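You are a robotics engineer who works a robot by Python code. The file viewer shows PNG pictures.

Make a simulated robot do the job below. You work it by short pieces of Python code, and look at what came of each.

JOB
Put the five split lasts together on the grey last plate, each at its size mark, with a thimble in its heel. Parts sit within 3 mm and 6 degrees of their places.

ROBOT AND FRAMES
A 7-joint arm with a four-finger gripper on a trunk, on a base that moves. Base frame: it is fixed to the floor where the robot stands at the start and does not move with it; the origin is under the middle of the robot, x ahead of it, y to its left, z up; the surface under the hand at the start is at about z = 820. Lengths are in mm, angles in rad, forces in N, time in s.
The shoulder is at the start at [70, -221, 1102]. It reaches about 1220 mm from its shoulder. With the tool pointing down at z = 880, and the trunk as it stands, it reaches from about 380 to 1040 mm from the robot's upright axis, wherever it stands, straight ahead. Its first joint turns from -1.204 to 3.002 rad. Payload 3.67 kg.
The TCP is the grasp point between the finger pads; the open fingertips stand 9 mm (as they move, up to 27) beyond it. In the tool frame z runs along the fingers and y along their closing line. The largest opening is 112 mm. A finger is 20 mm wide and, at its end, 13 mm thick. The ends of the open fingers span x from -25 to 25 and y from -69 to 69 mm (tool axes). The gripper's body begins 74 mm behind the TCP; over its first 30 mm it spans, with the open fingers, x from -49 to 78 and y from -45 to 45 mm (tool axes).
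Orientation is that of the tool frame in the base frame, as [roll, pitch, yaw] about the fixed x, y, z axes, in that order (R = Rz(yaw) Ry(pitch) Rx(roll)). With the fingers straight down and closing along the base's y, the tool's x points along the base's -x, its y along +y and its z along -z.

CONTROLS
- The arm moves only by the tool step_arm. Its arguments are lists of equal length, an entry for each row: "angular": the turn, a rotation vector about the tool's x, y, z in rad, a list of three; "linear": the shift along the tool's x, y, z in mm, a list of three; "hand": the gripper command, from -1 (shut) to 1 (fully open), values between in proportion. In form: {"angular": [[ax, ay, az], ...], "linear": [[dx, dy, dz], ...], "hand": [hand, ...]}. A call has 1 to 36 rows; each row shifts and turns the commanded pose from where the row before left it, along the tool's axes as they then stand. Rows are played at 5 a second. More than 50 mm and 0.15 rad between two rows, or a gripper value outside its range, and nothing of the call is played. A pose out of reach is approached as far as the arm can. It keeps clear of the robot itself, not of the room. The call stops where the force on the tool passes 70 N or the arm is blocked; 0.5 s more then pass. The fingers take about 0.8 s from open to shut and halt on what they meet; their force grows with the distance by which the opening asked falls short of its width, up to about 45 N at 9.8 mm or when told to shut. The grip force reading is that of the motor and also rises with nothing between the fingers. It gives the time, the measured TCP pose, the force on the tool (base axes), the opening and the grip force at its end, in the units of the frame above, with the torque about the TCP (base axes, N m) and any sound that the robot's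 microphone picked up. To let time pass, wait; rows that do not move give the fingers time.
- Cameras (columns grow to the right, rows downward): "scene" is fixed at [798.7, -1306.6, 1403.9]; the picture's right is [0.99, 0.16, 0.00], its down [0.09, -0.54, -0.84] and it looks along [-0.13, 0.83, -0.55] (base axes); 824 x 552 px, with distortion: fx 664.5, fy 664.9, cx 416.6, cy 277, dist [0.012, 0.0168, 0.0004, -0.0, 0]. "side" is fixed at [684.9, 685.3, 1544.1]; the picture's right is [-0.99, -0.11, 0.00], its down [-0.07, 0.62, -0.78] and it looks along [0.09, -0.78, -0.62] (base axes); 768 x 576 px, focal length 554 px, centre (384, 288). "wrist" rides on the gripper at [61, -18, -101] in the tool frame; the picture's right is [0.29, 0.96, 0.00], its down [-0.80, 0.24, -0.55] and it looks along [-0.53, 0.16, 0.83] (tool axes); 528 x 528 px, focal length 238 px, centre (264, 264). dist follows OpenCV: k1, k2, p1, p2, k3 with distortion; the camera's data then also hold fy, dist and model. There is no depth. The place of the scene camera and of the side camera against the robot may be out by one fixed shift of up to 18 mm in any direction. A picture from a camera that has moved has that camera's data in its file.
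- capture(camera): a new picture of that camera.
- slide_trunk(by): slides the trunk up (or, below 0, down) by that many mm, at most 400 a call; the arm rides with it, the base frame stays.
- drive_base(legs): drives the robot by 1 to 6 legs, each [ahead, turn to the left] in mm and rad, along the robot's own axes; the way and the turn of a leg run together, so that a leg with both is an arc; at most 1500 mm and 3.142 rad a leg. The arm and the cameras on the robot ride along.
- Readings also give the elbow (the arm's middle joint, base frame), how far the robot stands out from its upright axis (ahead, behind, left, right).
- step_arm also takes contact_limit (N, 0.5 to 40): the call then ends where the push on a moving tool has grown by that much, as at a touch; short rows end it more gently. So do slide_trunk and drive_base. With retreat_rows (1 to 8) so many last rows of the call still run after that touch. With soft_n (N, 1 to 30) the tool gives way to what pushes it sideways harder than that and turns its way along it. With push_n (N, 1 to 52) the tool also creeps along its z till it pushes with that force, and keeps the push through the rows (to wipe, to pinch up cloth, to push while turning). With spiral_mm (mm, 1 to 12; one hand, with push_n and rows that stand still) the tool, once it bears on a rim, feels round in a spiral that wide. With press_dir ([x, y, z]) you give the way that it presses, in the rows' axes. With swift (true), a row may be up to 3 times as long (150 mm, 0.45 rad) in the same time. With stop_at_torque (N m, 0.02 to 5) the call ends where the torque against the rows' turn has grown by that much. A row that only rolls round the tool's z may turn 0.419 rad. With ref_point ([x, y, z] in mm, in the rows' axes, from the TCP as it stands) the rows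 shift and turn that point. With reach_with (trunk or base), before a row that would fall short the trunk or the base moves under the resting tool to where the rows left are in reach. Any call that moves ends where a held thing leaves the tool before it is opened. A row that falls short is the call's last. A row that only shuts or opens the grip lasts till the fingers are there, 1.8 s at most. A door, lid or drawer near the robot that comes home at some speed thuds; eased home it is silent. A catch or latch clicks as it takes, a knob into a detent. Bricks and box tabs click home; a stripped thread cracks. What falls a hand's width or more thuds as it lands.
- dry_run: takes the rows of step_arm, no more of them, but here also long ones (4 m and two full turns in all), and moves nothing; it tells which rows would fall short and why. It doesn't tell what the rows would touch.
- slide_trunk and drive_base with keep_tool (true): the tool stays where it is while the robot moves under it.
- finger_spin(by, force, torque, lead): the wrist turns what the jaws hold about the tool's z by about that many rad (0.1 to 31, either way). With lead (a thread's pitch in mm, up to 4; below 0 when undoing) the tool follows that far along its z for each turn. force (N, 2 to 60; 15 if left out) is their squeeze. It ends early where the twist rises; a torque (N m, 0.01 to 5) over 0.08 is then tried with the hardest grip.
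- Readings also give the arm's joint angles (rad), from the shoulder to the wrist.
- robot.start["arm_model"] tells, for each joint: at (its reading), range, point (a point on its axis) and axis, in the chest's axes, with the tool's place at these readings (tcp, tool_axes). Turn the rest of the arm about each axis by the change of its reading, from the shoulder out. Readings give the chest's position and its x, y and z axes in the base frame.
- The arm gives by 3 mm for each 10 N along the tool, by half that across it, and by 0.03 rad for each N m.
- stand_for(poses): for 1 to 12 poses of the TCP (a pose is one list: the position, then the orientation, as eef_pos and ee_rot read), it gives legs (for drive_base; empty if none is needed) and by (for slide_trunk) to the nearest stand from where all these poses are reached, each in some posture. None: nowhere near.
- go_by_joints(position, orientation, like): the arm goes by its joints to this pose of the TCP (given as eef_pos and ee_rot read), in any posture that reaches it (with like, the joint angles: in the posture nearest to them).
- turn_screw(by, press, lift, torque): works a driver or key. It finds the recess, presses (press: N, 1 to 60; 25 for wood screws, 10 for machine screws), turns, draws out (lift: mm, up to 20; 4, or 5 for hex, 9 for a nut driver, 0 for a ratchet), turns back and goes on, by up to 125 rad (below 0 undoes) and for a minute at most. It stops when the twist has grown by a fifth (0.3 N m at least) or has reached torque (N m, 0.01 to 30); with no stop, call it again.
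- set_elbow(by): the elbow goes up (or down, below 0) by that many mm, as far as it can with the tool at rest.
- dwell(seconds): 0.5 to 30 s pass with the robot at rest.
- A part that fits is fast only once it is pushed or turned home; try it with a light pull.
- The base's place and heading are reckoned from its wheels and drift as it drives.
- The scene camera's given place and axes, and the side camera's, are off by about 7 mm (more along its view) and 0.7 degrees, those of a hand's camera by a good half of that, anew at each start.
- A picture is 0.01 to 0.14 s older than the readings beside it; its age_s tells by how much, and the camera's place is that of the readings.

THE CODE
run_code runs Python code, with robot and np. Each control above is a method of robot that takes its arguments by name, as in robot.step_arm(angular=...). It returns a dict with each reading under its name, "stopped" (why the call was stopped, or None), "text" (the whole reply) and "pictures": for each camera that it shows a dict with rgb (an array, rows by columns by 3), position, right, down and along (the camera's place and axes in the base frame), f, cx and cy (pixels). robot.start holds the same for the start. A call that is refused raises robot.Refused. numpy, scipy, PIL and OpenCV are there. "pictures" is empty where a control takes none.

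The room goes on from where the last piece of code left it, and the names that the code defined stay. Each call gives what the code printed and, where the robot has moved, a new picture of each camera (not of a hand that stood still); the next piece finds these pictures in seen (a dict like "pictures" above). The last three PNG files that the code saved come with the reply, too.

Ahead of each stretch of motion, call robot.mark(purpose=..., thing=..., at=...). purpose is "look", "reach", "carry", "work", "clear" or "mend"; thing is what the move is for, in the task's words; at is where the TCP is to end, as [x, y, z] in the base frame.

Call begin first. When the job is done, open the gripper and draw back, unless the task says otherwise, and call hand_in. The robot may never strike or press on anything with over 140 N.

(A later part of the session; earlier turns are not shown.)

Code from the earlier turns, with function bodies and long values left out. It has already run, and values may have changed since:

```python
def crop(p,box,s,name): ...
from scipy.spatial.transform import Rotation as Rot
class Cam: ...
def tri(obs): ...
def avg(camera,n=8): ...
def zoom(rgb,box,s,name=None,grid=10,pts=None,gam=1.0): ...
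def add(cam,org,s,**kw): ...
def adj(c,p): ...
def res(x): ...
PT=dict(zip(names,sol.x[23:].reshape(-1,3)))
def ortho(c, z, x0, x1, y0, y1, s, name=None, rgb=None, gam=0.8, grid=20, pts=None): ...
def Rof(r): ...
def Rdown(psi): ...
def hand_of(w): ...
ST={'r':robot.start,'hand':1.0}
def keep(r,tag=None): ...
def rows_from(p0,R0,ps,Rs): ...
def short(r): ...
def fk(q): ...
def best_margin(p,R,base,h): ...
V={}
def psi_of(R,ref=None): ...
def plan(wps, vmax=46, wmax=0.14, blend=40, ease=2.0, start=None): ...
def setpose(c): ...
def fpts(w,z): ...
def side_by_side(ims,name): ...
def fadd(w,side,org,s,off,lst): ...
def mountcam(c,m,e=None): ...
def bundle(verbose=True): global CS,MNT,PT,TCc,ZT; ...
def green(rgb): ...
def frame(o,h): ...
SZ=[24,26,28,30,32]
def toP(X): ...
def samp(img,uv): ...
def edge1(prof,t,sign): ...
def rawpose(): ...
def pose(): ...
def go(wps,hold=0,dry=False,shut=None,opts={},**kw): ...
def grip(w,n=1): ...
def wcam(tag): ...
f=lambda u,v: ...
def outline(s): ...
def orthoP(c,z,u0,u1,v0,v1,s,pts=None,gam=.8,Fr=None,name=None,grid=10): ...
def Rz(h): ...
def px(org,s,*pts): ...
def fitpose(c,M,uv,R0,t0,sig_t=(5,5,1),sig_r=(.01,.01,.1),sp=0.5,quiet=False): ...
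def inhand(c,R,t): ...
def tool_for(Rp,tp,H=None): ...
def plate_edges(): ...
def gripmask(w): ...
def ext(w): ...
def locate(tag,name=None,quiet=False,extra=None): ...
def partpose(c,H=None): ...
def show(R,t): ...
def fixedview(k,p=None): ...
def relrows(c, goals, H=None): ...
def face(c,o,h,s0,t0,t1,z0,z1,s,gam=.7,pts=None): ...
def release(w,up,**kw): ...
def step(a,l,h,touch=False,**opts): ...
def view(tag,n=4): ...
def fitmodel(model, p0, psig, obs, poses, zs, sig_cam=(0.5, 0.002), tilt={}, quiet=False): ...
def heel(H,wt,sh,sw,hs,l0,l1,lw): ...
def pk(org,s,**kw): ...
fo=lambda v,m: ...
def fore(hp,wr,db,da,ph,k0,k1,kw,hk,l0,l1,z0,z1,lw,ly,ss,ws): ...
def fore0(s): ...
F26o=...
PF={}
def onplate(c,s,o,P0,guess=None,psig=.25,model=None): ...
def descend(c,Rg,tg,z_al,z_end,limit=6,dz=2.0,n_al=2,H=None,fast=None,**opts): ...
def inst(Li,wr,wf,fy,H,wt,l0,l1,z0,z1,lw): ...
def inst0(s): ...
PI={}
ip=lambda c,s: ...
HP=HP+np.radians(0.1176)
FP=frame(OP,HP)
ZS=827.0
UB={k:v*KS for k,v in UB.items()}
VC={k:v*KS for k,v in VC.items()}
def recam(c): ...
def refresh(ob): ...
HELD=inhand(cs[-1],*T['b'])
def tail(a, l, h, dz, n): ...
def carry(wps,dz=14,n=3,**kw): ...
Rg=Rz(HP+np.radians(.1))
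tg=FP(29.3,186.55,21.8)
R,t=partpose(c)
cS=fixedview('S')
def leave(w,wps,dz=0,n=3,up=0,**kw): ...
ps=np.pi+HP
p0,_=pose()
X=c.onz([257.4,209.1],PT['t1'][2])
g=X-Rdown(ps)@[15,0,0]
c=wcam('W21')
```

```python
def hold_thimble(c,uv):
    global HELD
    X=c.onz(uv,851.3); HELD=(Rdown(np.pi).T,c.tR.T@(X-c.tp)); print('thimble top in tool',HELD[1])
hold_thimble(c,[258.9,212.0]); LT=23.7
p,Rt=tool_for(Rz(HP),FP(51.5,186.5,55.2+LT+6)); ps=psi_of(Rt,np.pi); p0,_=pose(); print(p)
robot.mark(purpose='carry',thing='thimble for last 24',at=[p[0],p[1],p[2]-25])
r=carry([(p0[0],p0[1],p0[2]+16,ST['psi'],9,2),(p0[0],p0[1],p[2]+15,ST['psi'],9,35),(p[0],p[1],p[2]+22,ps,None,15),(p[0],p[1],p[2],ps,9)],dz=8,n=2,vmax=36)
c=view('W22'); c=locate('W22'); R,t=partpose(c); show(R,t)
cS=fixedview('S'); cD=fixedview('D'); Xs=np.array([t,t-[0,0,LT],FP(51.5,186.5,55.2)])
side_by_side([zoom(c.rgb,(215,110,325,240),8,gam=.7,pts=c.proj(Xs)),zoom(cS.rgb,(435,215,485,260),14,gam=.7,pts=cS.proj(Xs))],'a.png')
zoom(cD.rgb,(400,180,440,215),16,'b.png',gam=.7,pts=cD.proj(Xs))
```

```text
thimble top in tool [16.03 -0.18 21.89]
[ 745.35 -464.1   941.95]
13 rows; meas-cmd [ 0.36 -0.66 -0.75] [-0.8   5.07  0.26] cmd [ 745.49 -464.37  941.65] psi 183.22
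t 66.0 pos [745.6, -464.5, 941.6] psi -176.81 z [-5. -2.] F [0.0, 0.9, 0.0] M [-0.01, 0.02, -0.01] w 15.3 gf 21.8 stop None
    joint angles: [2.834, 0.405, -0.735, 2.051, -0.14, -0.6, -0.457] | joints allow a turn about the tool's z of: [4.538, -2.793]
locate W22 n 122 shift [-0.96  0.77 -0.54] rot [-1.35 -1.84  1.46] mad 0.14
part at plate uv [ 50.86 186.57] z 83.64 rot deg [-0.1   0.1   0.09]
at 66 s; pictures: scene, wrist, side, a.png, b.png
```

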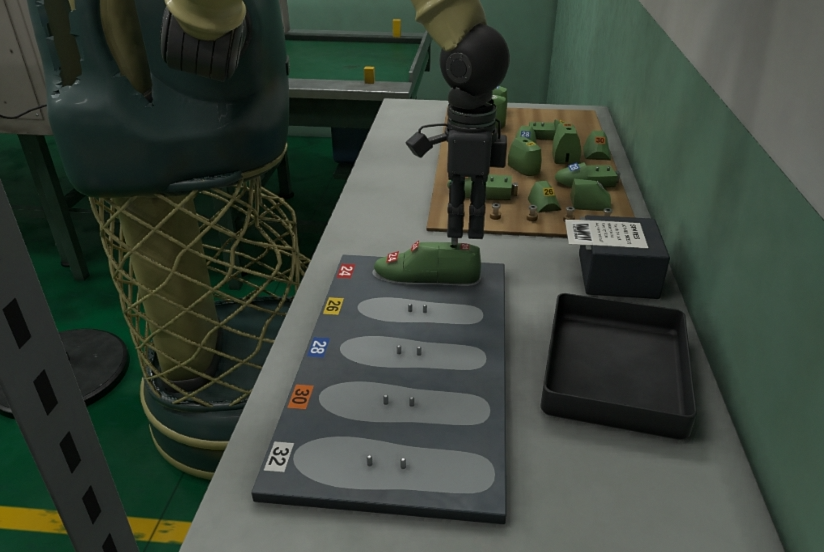

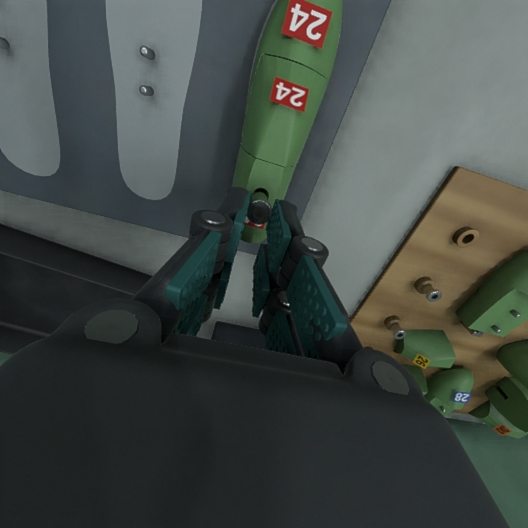

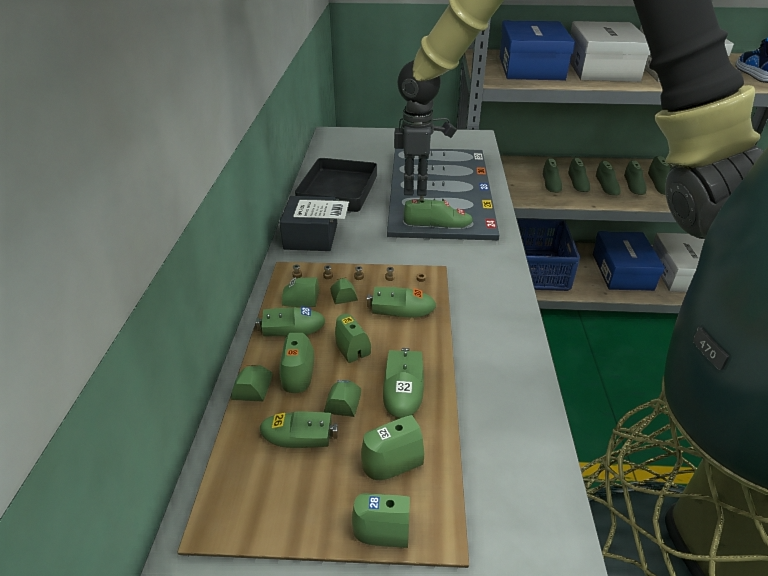

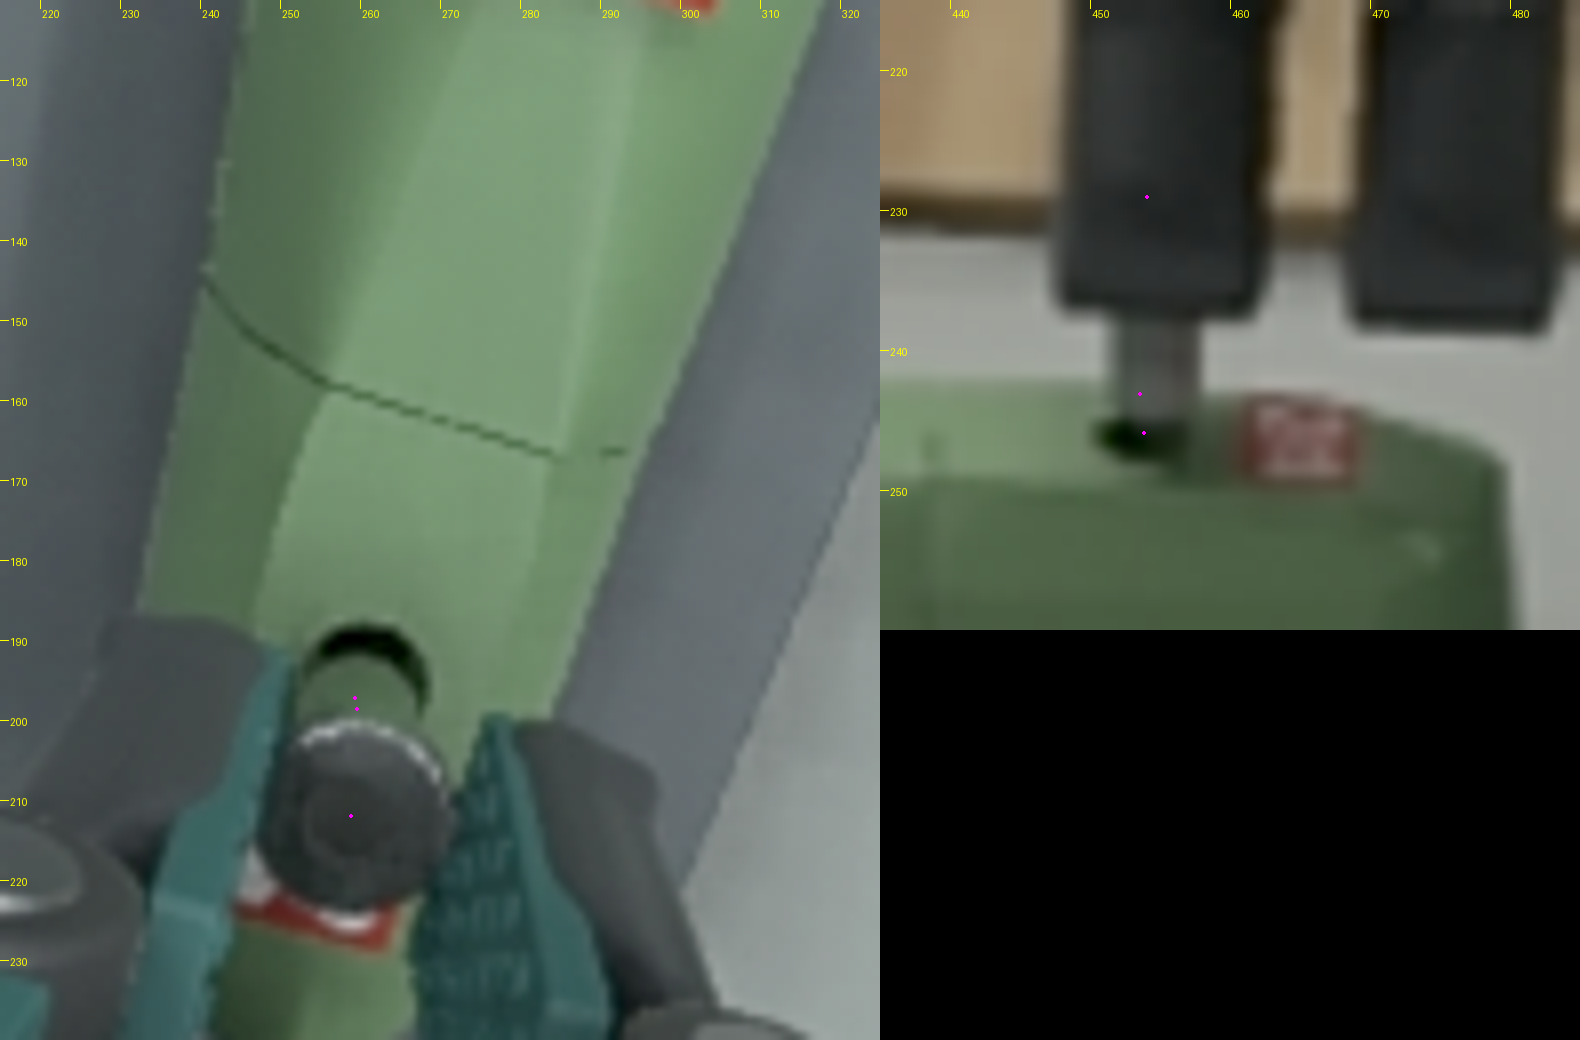

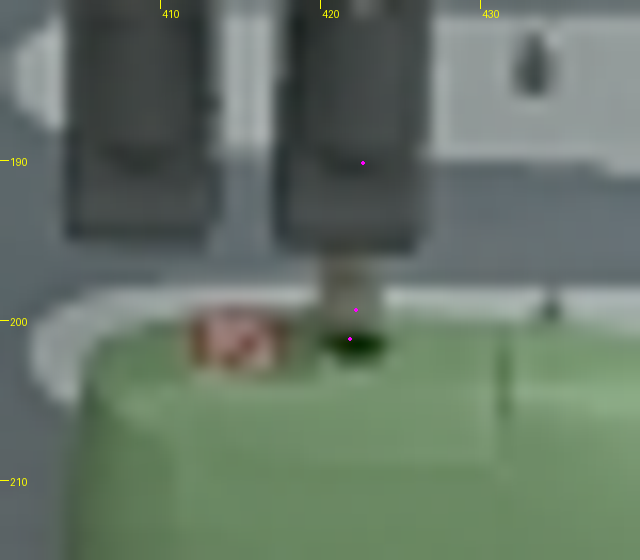

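```python
tg=FP(50.86-0.9,186.65,60)
r=descend(c,Rz(HP),tg,22.5,-2,limit=4,fast=(15,4,4))
c=view('W23'); c=locate('W23'); R,t=partpose(c); show(R,t)
cS=fixedview('S'); side_by_side([zoom(c.rgb,(215,130,325,250),8,gam=.7,pts=c.proj(t)),zoom(cS.rgb,(435,215,485,260),14,gam=.7)],'a.png')
```

```text
correction [-0.91  0.03 -1.14] [ 0.11 -0.1  -0.09]
13 rows; meas-cmd [0.41 0.26 1.31] [ 0.94 -3.64  1.89] cmd [ 744.95 -464.11  917.35] psi 183.21
t 69.2 pos [745.5, -463.6, 917.0] psi -176.81 z [3. 2.] F [-0.1, -1.0, 1.0] M [-0.02, 0.06, 0.01] w 15.3 gf 22.2 stop stopped in row 13: the force on the tool changed by as much as was asked; the commanded pose now lies on the row's line, as far along as the tool got
    joint angles: [2.808, 0.433, -0.73, 2.059, -0.141, -0.55, -0.457] | joints allow a turn about the tool's z of: [4.538, -2.793] | stopped in row 13: the force on the tool changed by as much as was asked; the commanded pose now lies on the row's line, as far along as the tool got
height over seat by readings -0.2
locate W23 n 107 shift [-0.9  -0.41  0.04] rot [-1.06 -1.28  0.15] mad 0.13
part at plate uv [ 50.27 186.18] z 60.28 rot deg [ 0.06 -0.24  0.01]
at 69 s; pictures: scene, wrist, side, a.png
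```

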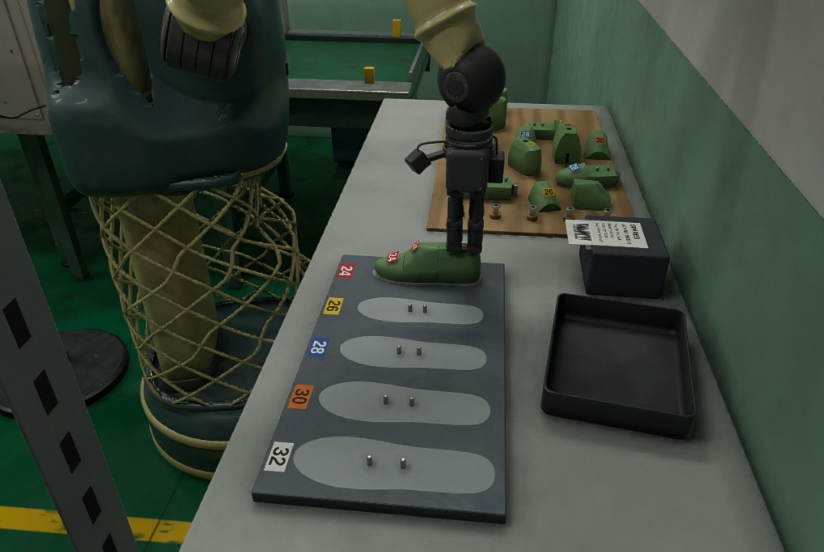

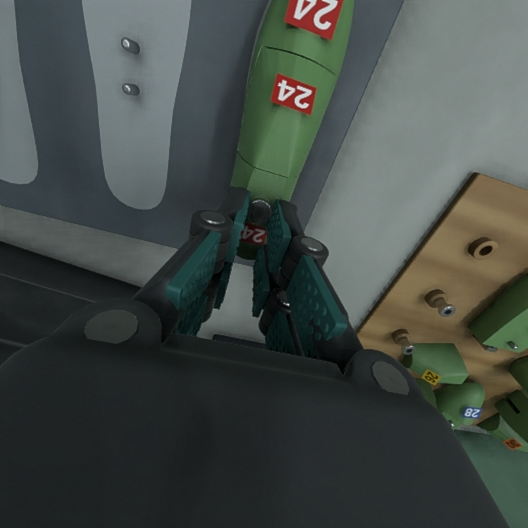

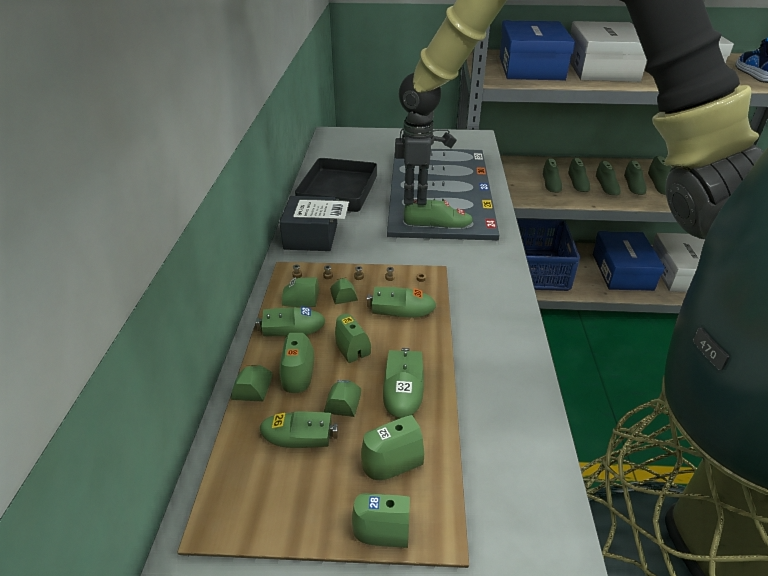

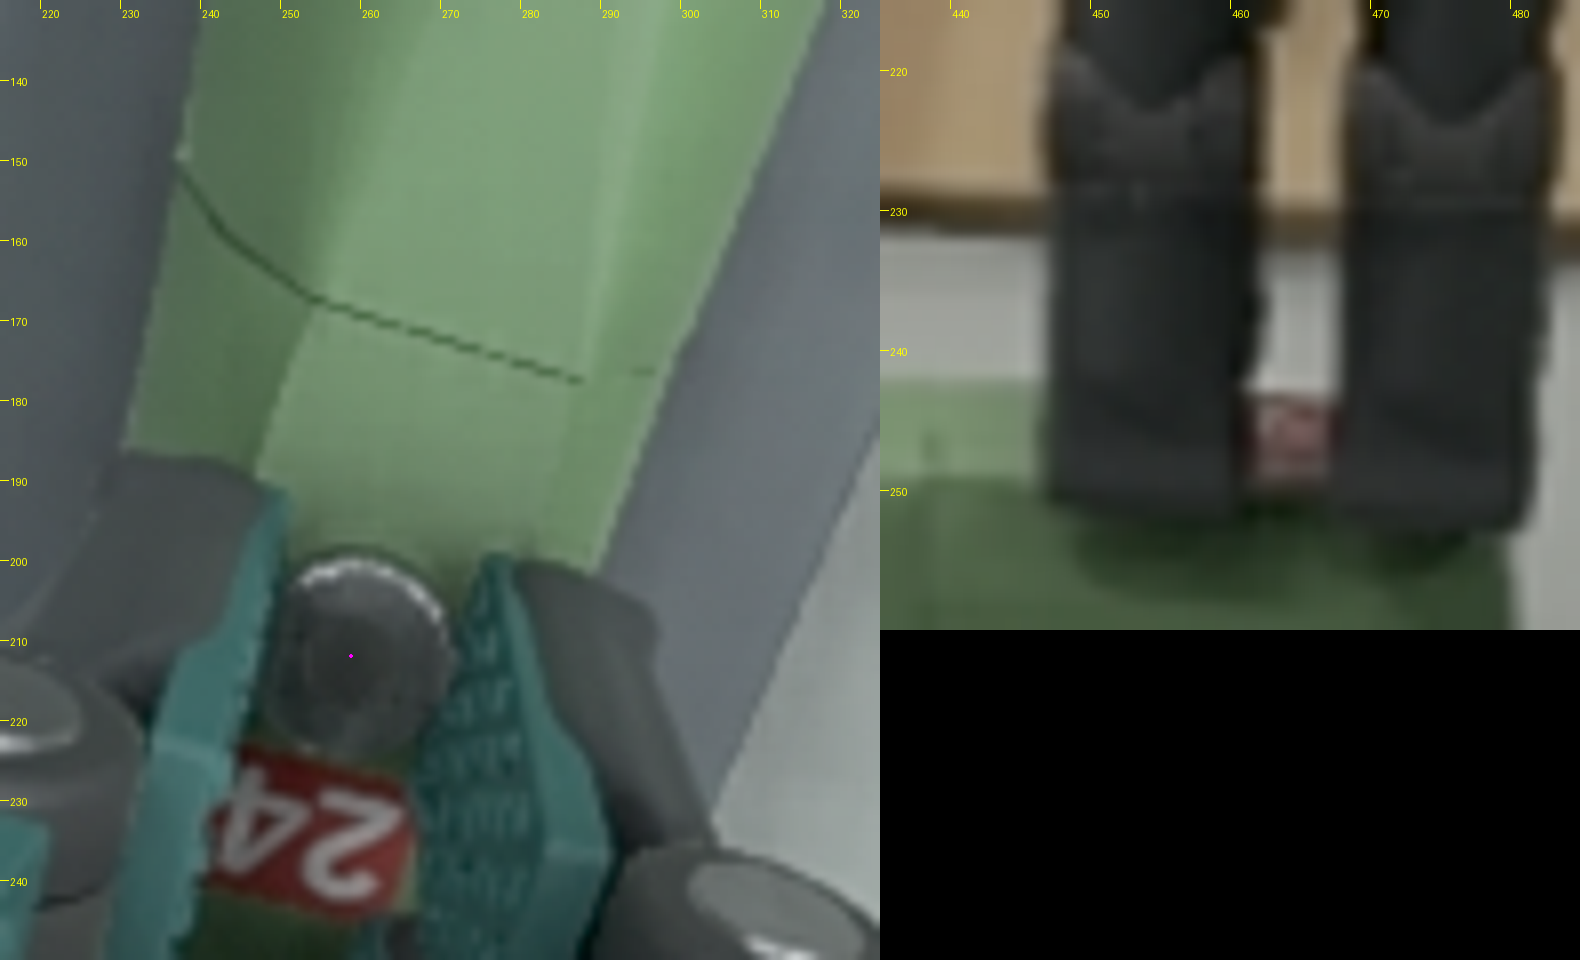

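```python
KK={s:(162+12.3*i)/162 for i,s in enumerate(SZ)}
F26o=refresh(F26o); PF[26],T,_=fitmodel(fore,PF[26],{},F26o,dict(a=(831,160,np.radians(184.2))),ZS+.4,tilt=dict(a=(.5,.001)))
TF={26:T['a']}; Fq=frame(TF[26][1],psi_of(TF[26][0])); g=Fq(-47.5,.6); ps=psi_of(TF[26][0],np.pi)+np.pi; p0,_=pose(); print(g,np.degrees(ps))
robot.mark(purpose='reach',thing='forepart of last 26',at=[g[0],g[1],858])
r=leave(28,[(p0[0],p0[1],955,ST['psi'],28,25),(g[0]-5,g[1]-35,955,ps-.15,64,35),(g[0],g[1],908,ps,64)],dz=10,n=2)
c=view('W24'); c=wcam('W24')
def mp(c,model,P,T): return c.proj(np.array(list(model(**P).values()))@T[0].T+T[1])
side_by_side([zoom(c.rgb,(180,90,340,300),6,gam=.7,pts=mp(c,fore,PF[26],TF[26])),zoom(fixedview('S').rgb,(360,225,490,295),5,gam=.7)],'a.png')
```

```text
{'hp': 24.05, 'wr': 23.19, 'db': 11.0, 'da': 28.99, 'ph': 7.49, 'k0': 6.76, 'k1': 11.8, 'kw': 6.46, 'hk': 20.46, 'l0': 83.92, 'l1': 67.08, 'z0': 28.32, 'z1': 33.91, 'lw': 12.36, 'ly': 0.54, 'ss': 55.67, 'ws': 22.99}
a [831.02 159.74 827.33] heading -175.79 tilt [0. 0.]
  view 0 shift [-0.11 -0.14 -0.01] max res 0.9 {'r': [0.9, -0.0]}
  view 1 shift [ 0.01 -0.05  0.05] max res 0.3 {}
  view 2 shift [0.16 0.14 0.59] max res 0.4 {}
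  view 3 shift [-0.09 -0.15 -0.34] max res 0.9 {'k0r': [-0.9, -0.1]}
  view 4 shift [ 0.04 -0.14 -0.1 ] max res 0.9 {'c': [0.4, -0.9]}
  view 5 shift [-0.01  0.41  0.02] max res 0.5 {}
[878.44 162.63 827.33] 364.2059154060384
29 rows; meas-cmd [ 1.61  0.37 -0.15] [-2.17 -0.06 -1.28] cmd [879.08 162.78 907.94] psi 364.18
t 75.6 pos [879.4, 162.8, 907.9] psi 4.13 z [ 0. -1.] F [-0.1, -0.1, 0.3] M [-0.02, -0.02, 0.02] w 64.2 gf 0.1 stop None
    joint angles: [2.272, 0.278, 0.576, 1.689, -0.799, -0.913, -2.135] | joints allow a turn about the tool's z of: [3.142, -1.047]
at 76 s; pictures: scene, wrist, side, a.png
```

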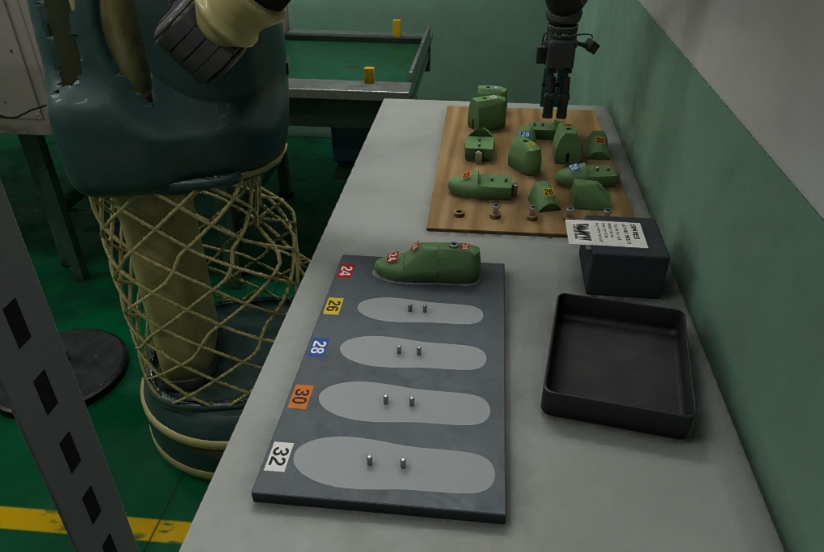

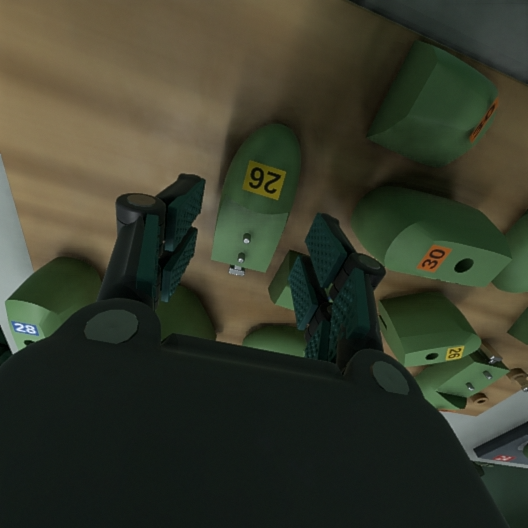

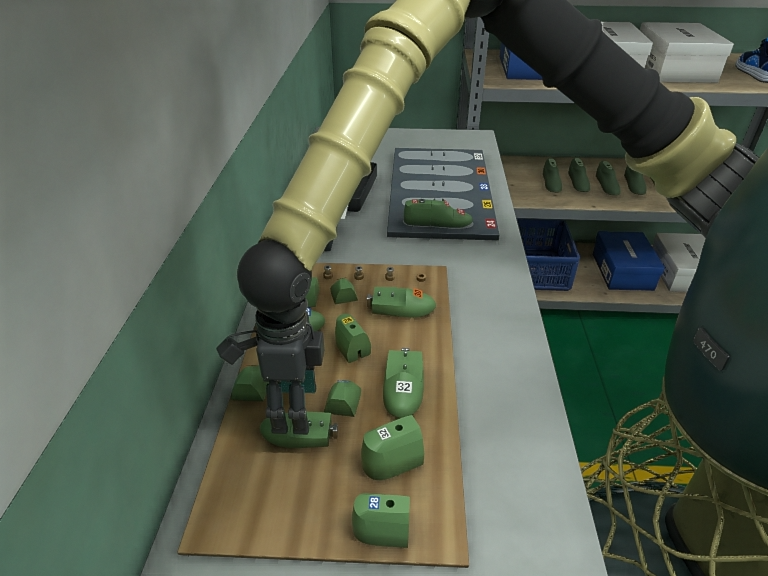

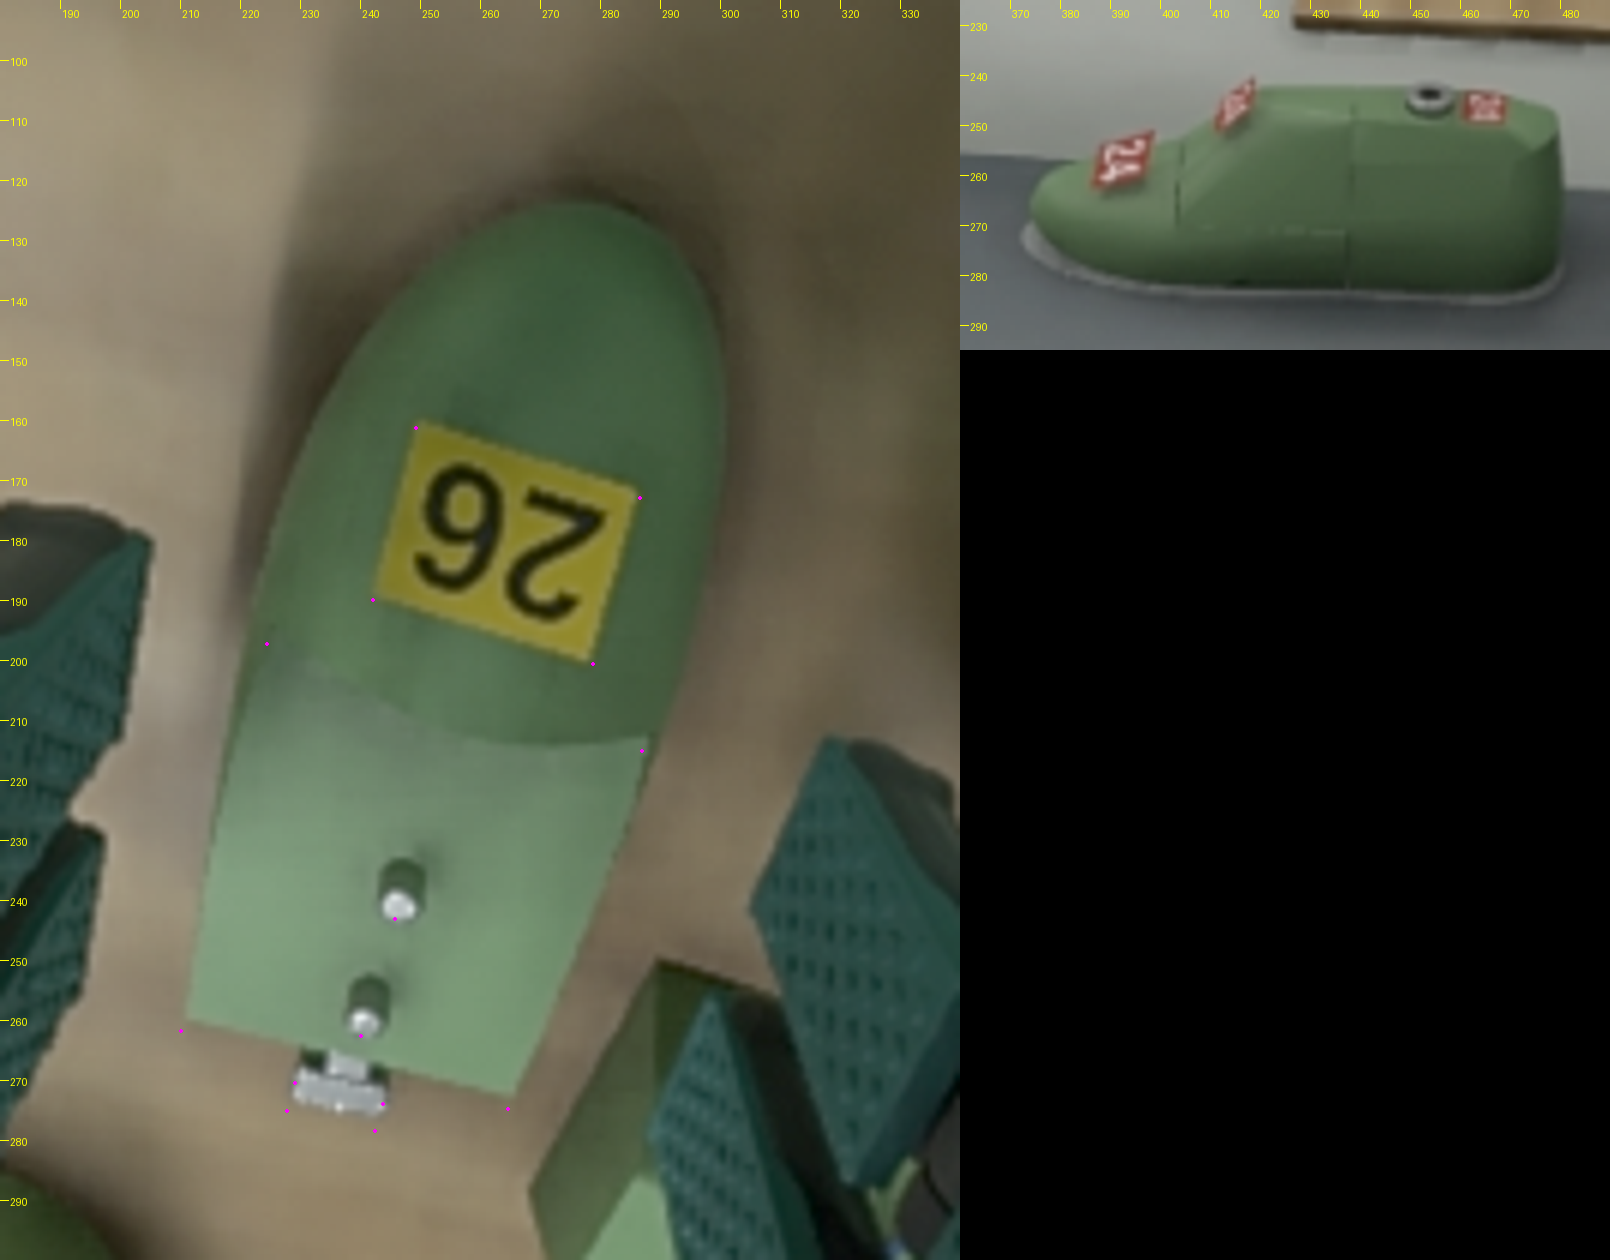

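```python
F26o.append((c,'a',pk((180,90),6,a=(418,419),b=(641,491),c=(591,661),d=(371,594),r=(185,1020),l=(513,1097),pa=(398,908),pb=(365,1024),k1r=(292,1100),k1l=(383,1117))))
PF[26],T,cs=fitmodel(fore,PF[26],{},F26o,dict(a=(831,160,np.radians(184.2))),ZS+.4,tilt=dict(a=(.5,.001))); TF[26]=T['a']
def aim(c,cfit,g): return g+(c.tp-cfit.tp)*[1,1,0]
Fq=frame(TF[26][1],psi_of(TF[26][0])); g=aim(c,cs[-1],Fq(-47.5,.6)); ps=psi_of(TF[26][0],np.pi)+np.pi
r=go([(g[0],g[1],893,ps,64,5),(g[0],g[1],857.5,ps,64)],vmax=10,ease=1,shut=0,opts=dict(contact_limit=6))
c=view('W25'); c=wcam('W25'); zoom(c.rgb,(170,110,330,335),6,'a.png',gam=.7,pts=mp(c,fore,PF[26],TF[26]))
zoom(V['W24'].rgb,(340,20,528,300),5,'b.png',gam=.6)
```

```text
{'hp': 23.71, 'wr': 23.25, 'db': 11.02, 'da': 28.97, 'ph': 7.42, 'k0': 6.8, 'k1': 11.82, 'kw': 6.48, 'hk': 19.95, 'l0': 83.85, 'l1': 66.8, 'z0': 28.19, 'z1': 33.89, 'lw': 12.39, 'ly': 0.4, 'ss': 55.61, 'ws': 23.07}
a [831.15 159.64 827.37] heading -175.73 tilt [-0.01  0.01]
  view 0 shift [-0.04 -0.29 -0.08] max res 1.0 {'r': [1.0, -0.0]}
  view 1 shift [0.06 0.02 0.01] max res 0.4 {}
  view 2 shift [0.21 0.11 0.39] max res 0.3 {}
  view 3 shift [-0.02 -0.16 -0.52] max res 0.9 {'k0r': [-0.9, -0.2]}
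  view 4 shift [ 0.11 -0.12 -0.3 ] max res 1.1 {'c': [0.2, -1.1]}
  view 5 shift [ 0.    0.49 -0.07] max res 0.5 {}
  view 6 shift [-0.36  0.04  1.53] max res 0.8 {}
8 rows; meas-cmd [-0.08 -0.5  -0.3 ] [-0.91  0.99 -2.7 ] cmd [878.89 162.34 857.38] psi 364.21
t 79.0 pos [877.8, 161.6, 857.1] psi 4.13 z [-1. -1.] F [-0.4, 0.3, 0.5] M [0.03, -0.01, 0.0] w 54.3 gf 44.7 stop None
    joint angles: [2.217, 0.26, 0.548, 1.693, -0.827, -0.841, -2.117] | joints allow a turn about the tool's z of: [3.316, -1.047]
at 79 s; pictures: scene, wrist, side, a.png, b.png
```

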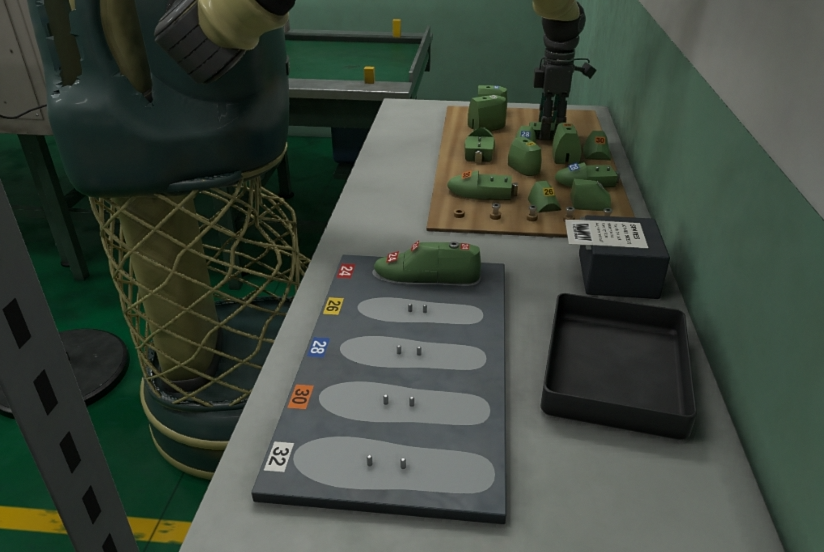

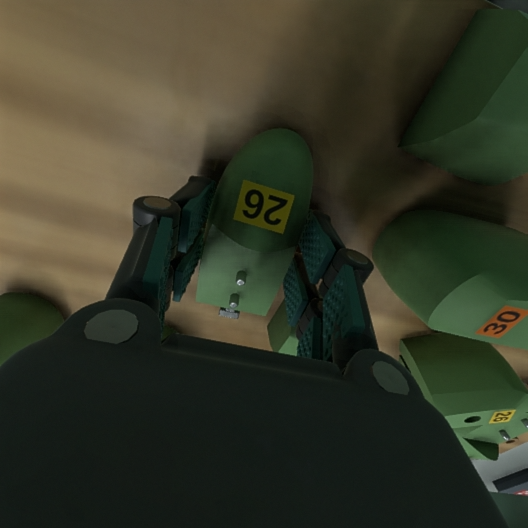

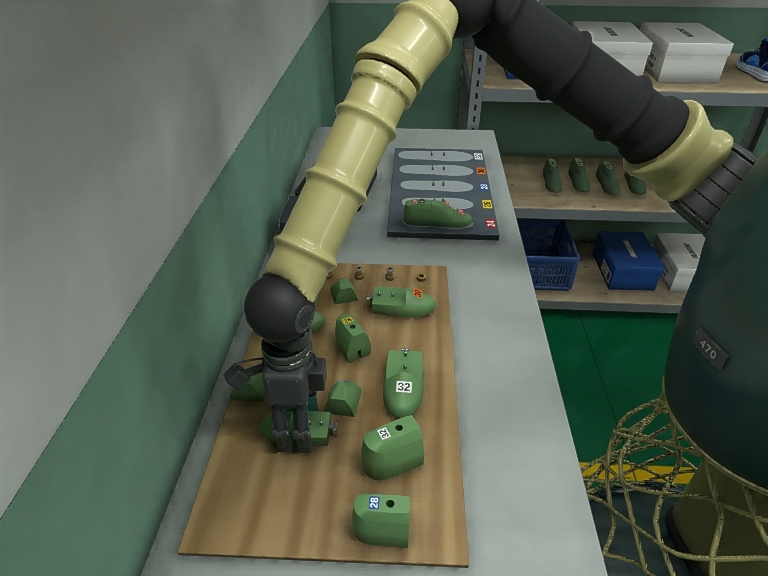

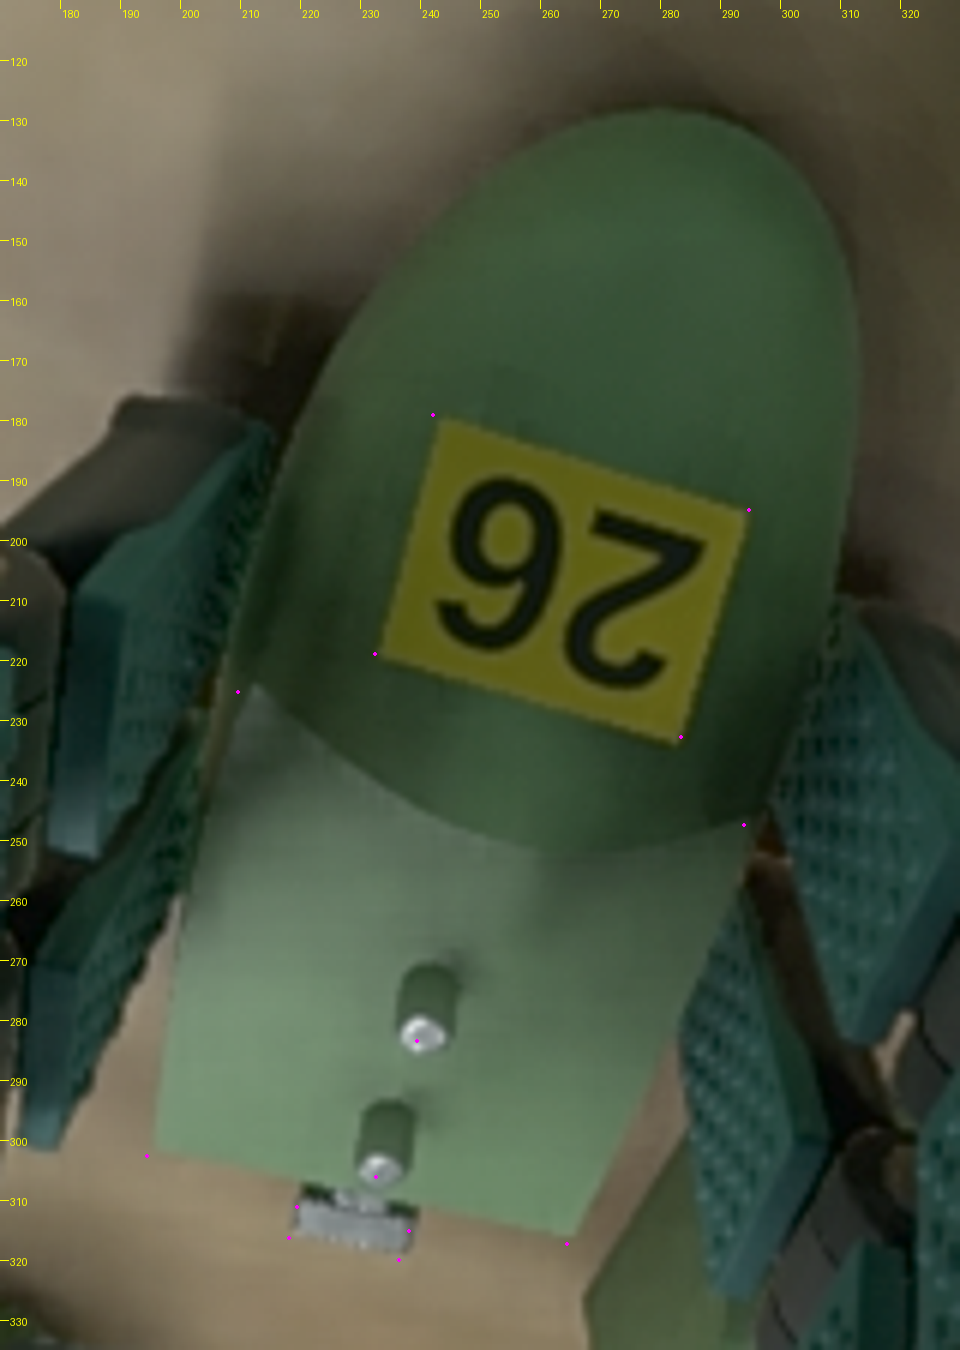

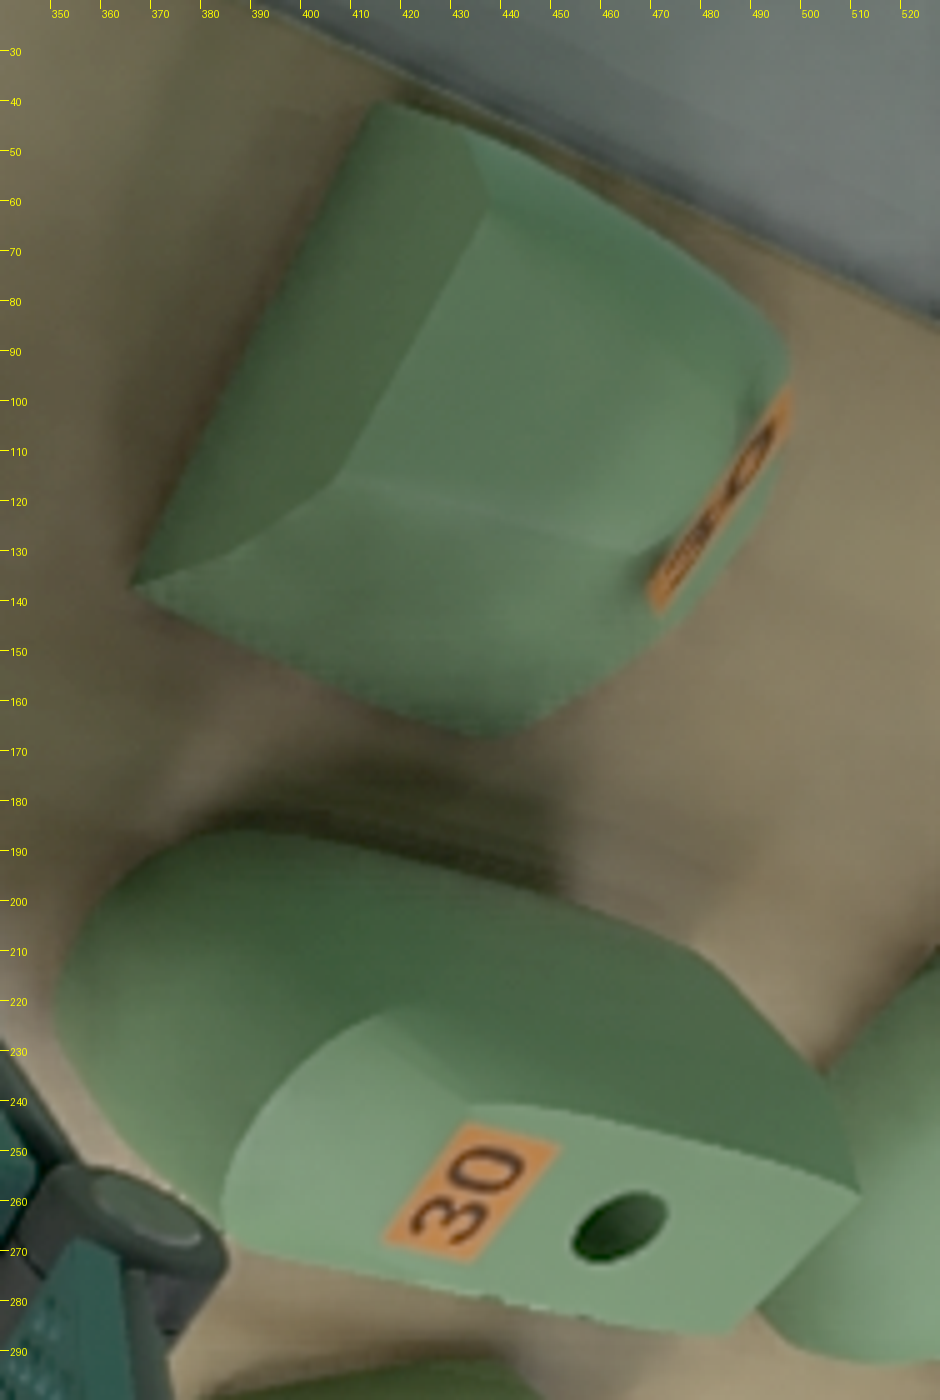

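```python
def hold(model,P,ob,c,o,q,zs=827.5):
    global HELD
    P2,T,cs=fitmodel(model,P,{},ob+[(c,'b',o)],dict(a=q,b=q),zs,tilt=dict(a=(.5,.001),b=(1.2,.008)),quiet=True)
    HELD=inhand(cs[-1],*T['b']); print({k:round(float(v),1) for k,v in P2.items()}); print('held',HELD[1],np.degrees(Rot.from_matrix(HELD[0]@Rdown(np.pi)).as_rotvec()),'z',T['b'][1][2].round(1),
       'res',np.abs(cs[-1].proj(np.array([model(**P2)[k] for k in o])@T['b'][0].T+T['b'][1])-np.array(list(o.values()))).max().round(1)); return P2
qof=lambda T:(T[1][0],T[1][1],psi_of(T[0]))
PF[26]=hold(fore,PF[26],F26o,c,pk((170,110),6,a=(441,415),b=(749,514),c=(680,746),d=(379,653),r=(154,1147),l=(574,1237),pa=(424,1035),pb=(381,1169),k1r=(289,1232),k1l=(405,1254)),qof(TF[26]))
DB=12.1; OFF=np.array([0.2,-0.4,0])
p,Rt=tool_for(Rz(HP),FP(UB[26]+DB,VC[26],15)); p+=OFF; ps=psi_of(Rt,np.pi); p0,_=pose(); print(p,np.degrees(ps))
robot.mark(purpose='carry',thing='forepart of last 26',at=[p[0],p[1],p[2]-15])
r=carry([(p0[0],p0[1],950,ST['psi'],0,30),(p[0]+12,p[1]+60,960,None,None,40),(p[0],p[1],945,ps,None,20),(p[0],p[1],p[2],ps,0)],dz=10,n=3)
c=view('W26'); c=locate('W26'); R,t=partpose(c); show(R,t); print('want',UB[26]+DB,VC[26])
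cS=fixedview('S'); side_by_side([zoom(c.rgb,(170,100,330,335),5,gam=.7,pts=mp(c,fore,PF[26],(R,t))),zoom(cS.rgb,(390,260,455,325),12,gam=.7,pts=mp(cS,fore,PF[26],(R,t)))],'a.png')
```

```text
{'hp': 23.4, 'wr': 23.3, 'db': 11.0, 'da': 29.0, 'ph': 7.4, 'k0': 6.8, 'k1': 11.9, 'kw': 6.5, 'hk': 19.7, 'l0': 83.8, 'l1': 66.7, 'z0': 28.0, 'z1': 33.8, 'lw': 12.4, 'ly': 0.2, 'ss': 55.6, 'ws': 23.2}
held [-47.99  -0.54  31.  ] [-0.32  0.14  0.07] z 826.4 res 1.3
[ 665.   -562.06  881.05] 183.28433177499426
31 rows; meas-cmd [ 0.84 -0.57 -0.09] [-0.09  1.12  0.32] cmd [ 665.34 -562.28  881.02] psi 183.29
t 85.5 pos [666.2, -562.4, 881.1] psi -176.76 z [-1.  1.] F [-0.3, 0.4, -0.5] M [-0.01, 0.03, -0.03] w 54.3 gf 45.2 stop None
    joint angles: [2.761, 0.468, -0.977, 2.077, 0.159, -0.478, -0.942] | joints allow a turn about the tool's z of: [4.887, -2.443]
locate W26 n 165 shift [-0.91  0.72 -0.01] rot [-3.83  0.75  1.33] mad 0.13
part at plate uv [29.69 93.01] z 14.71 rot deg [0.1  0.24 0.09]
want 29.696355000000004 93.1395
at 86 s; pictures: scene, wrist, side, a.png
```

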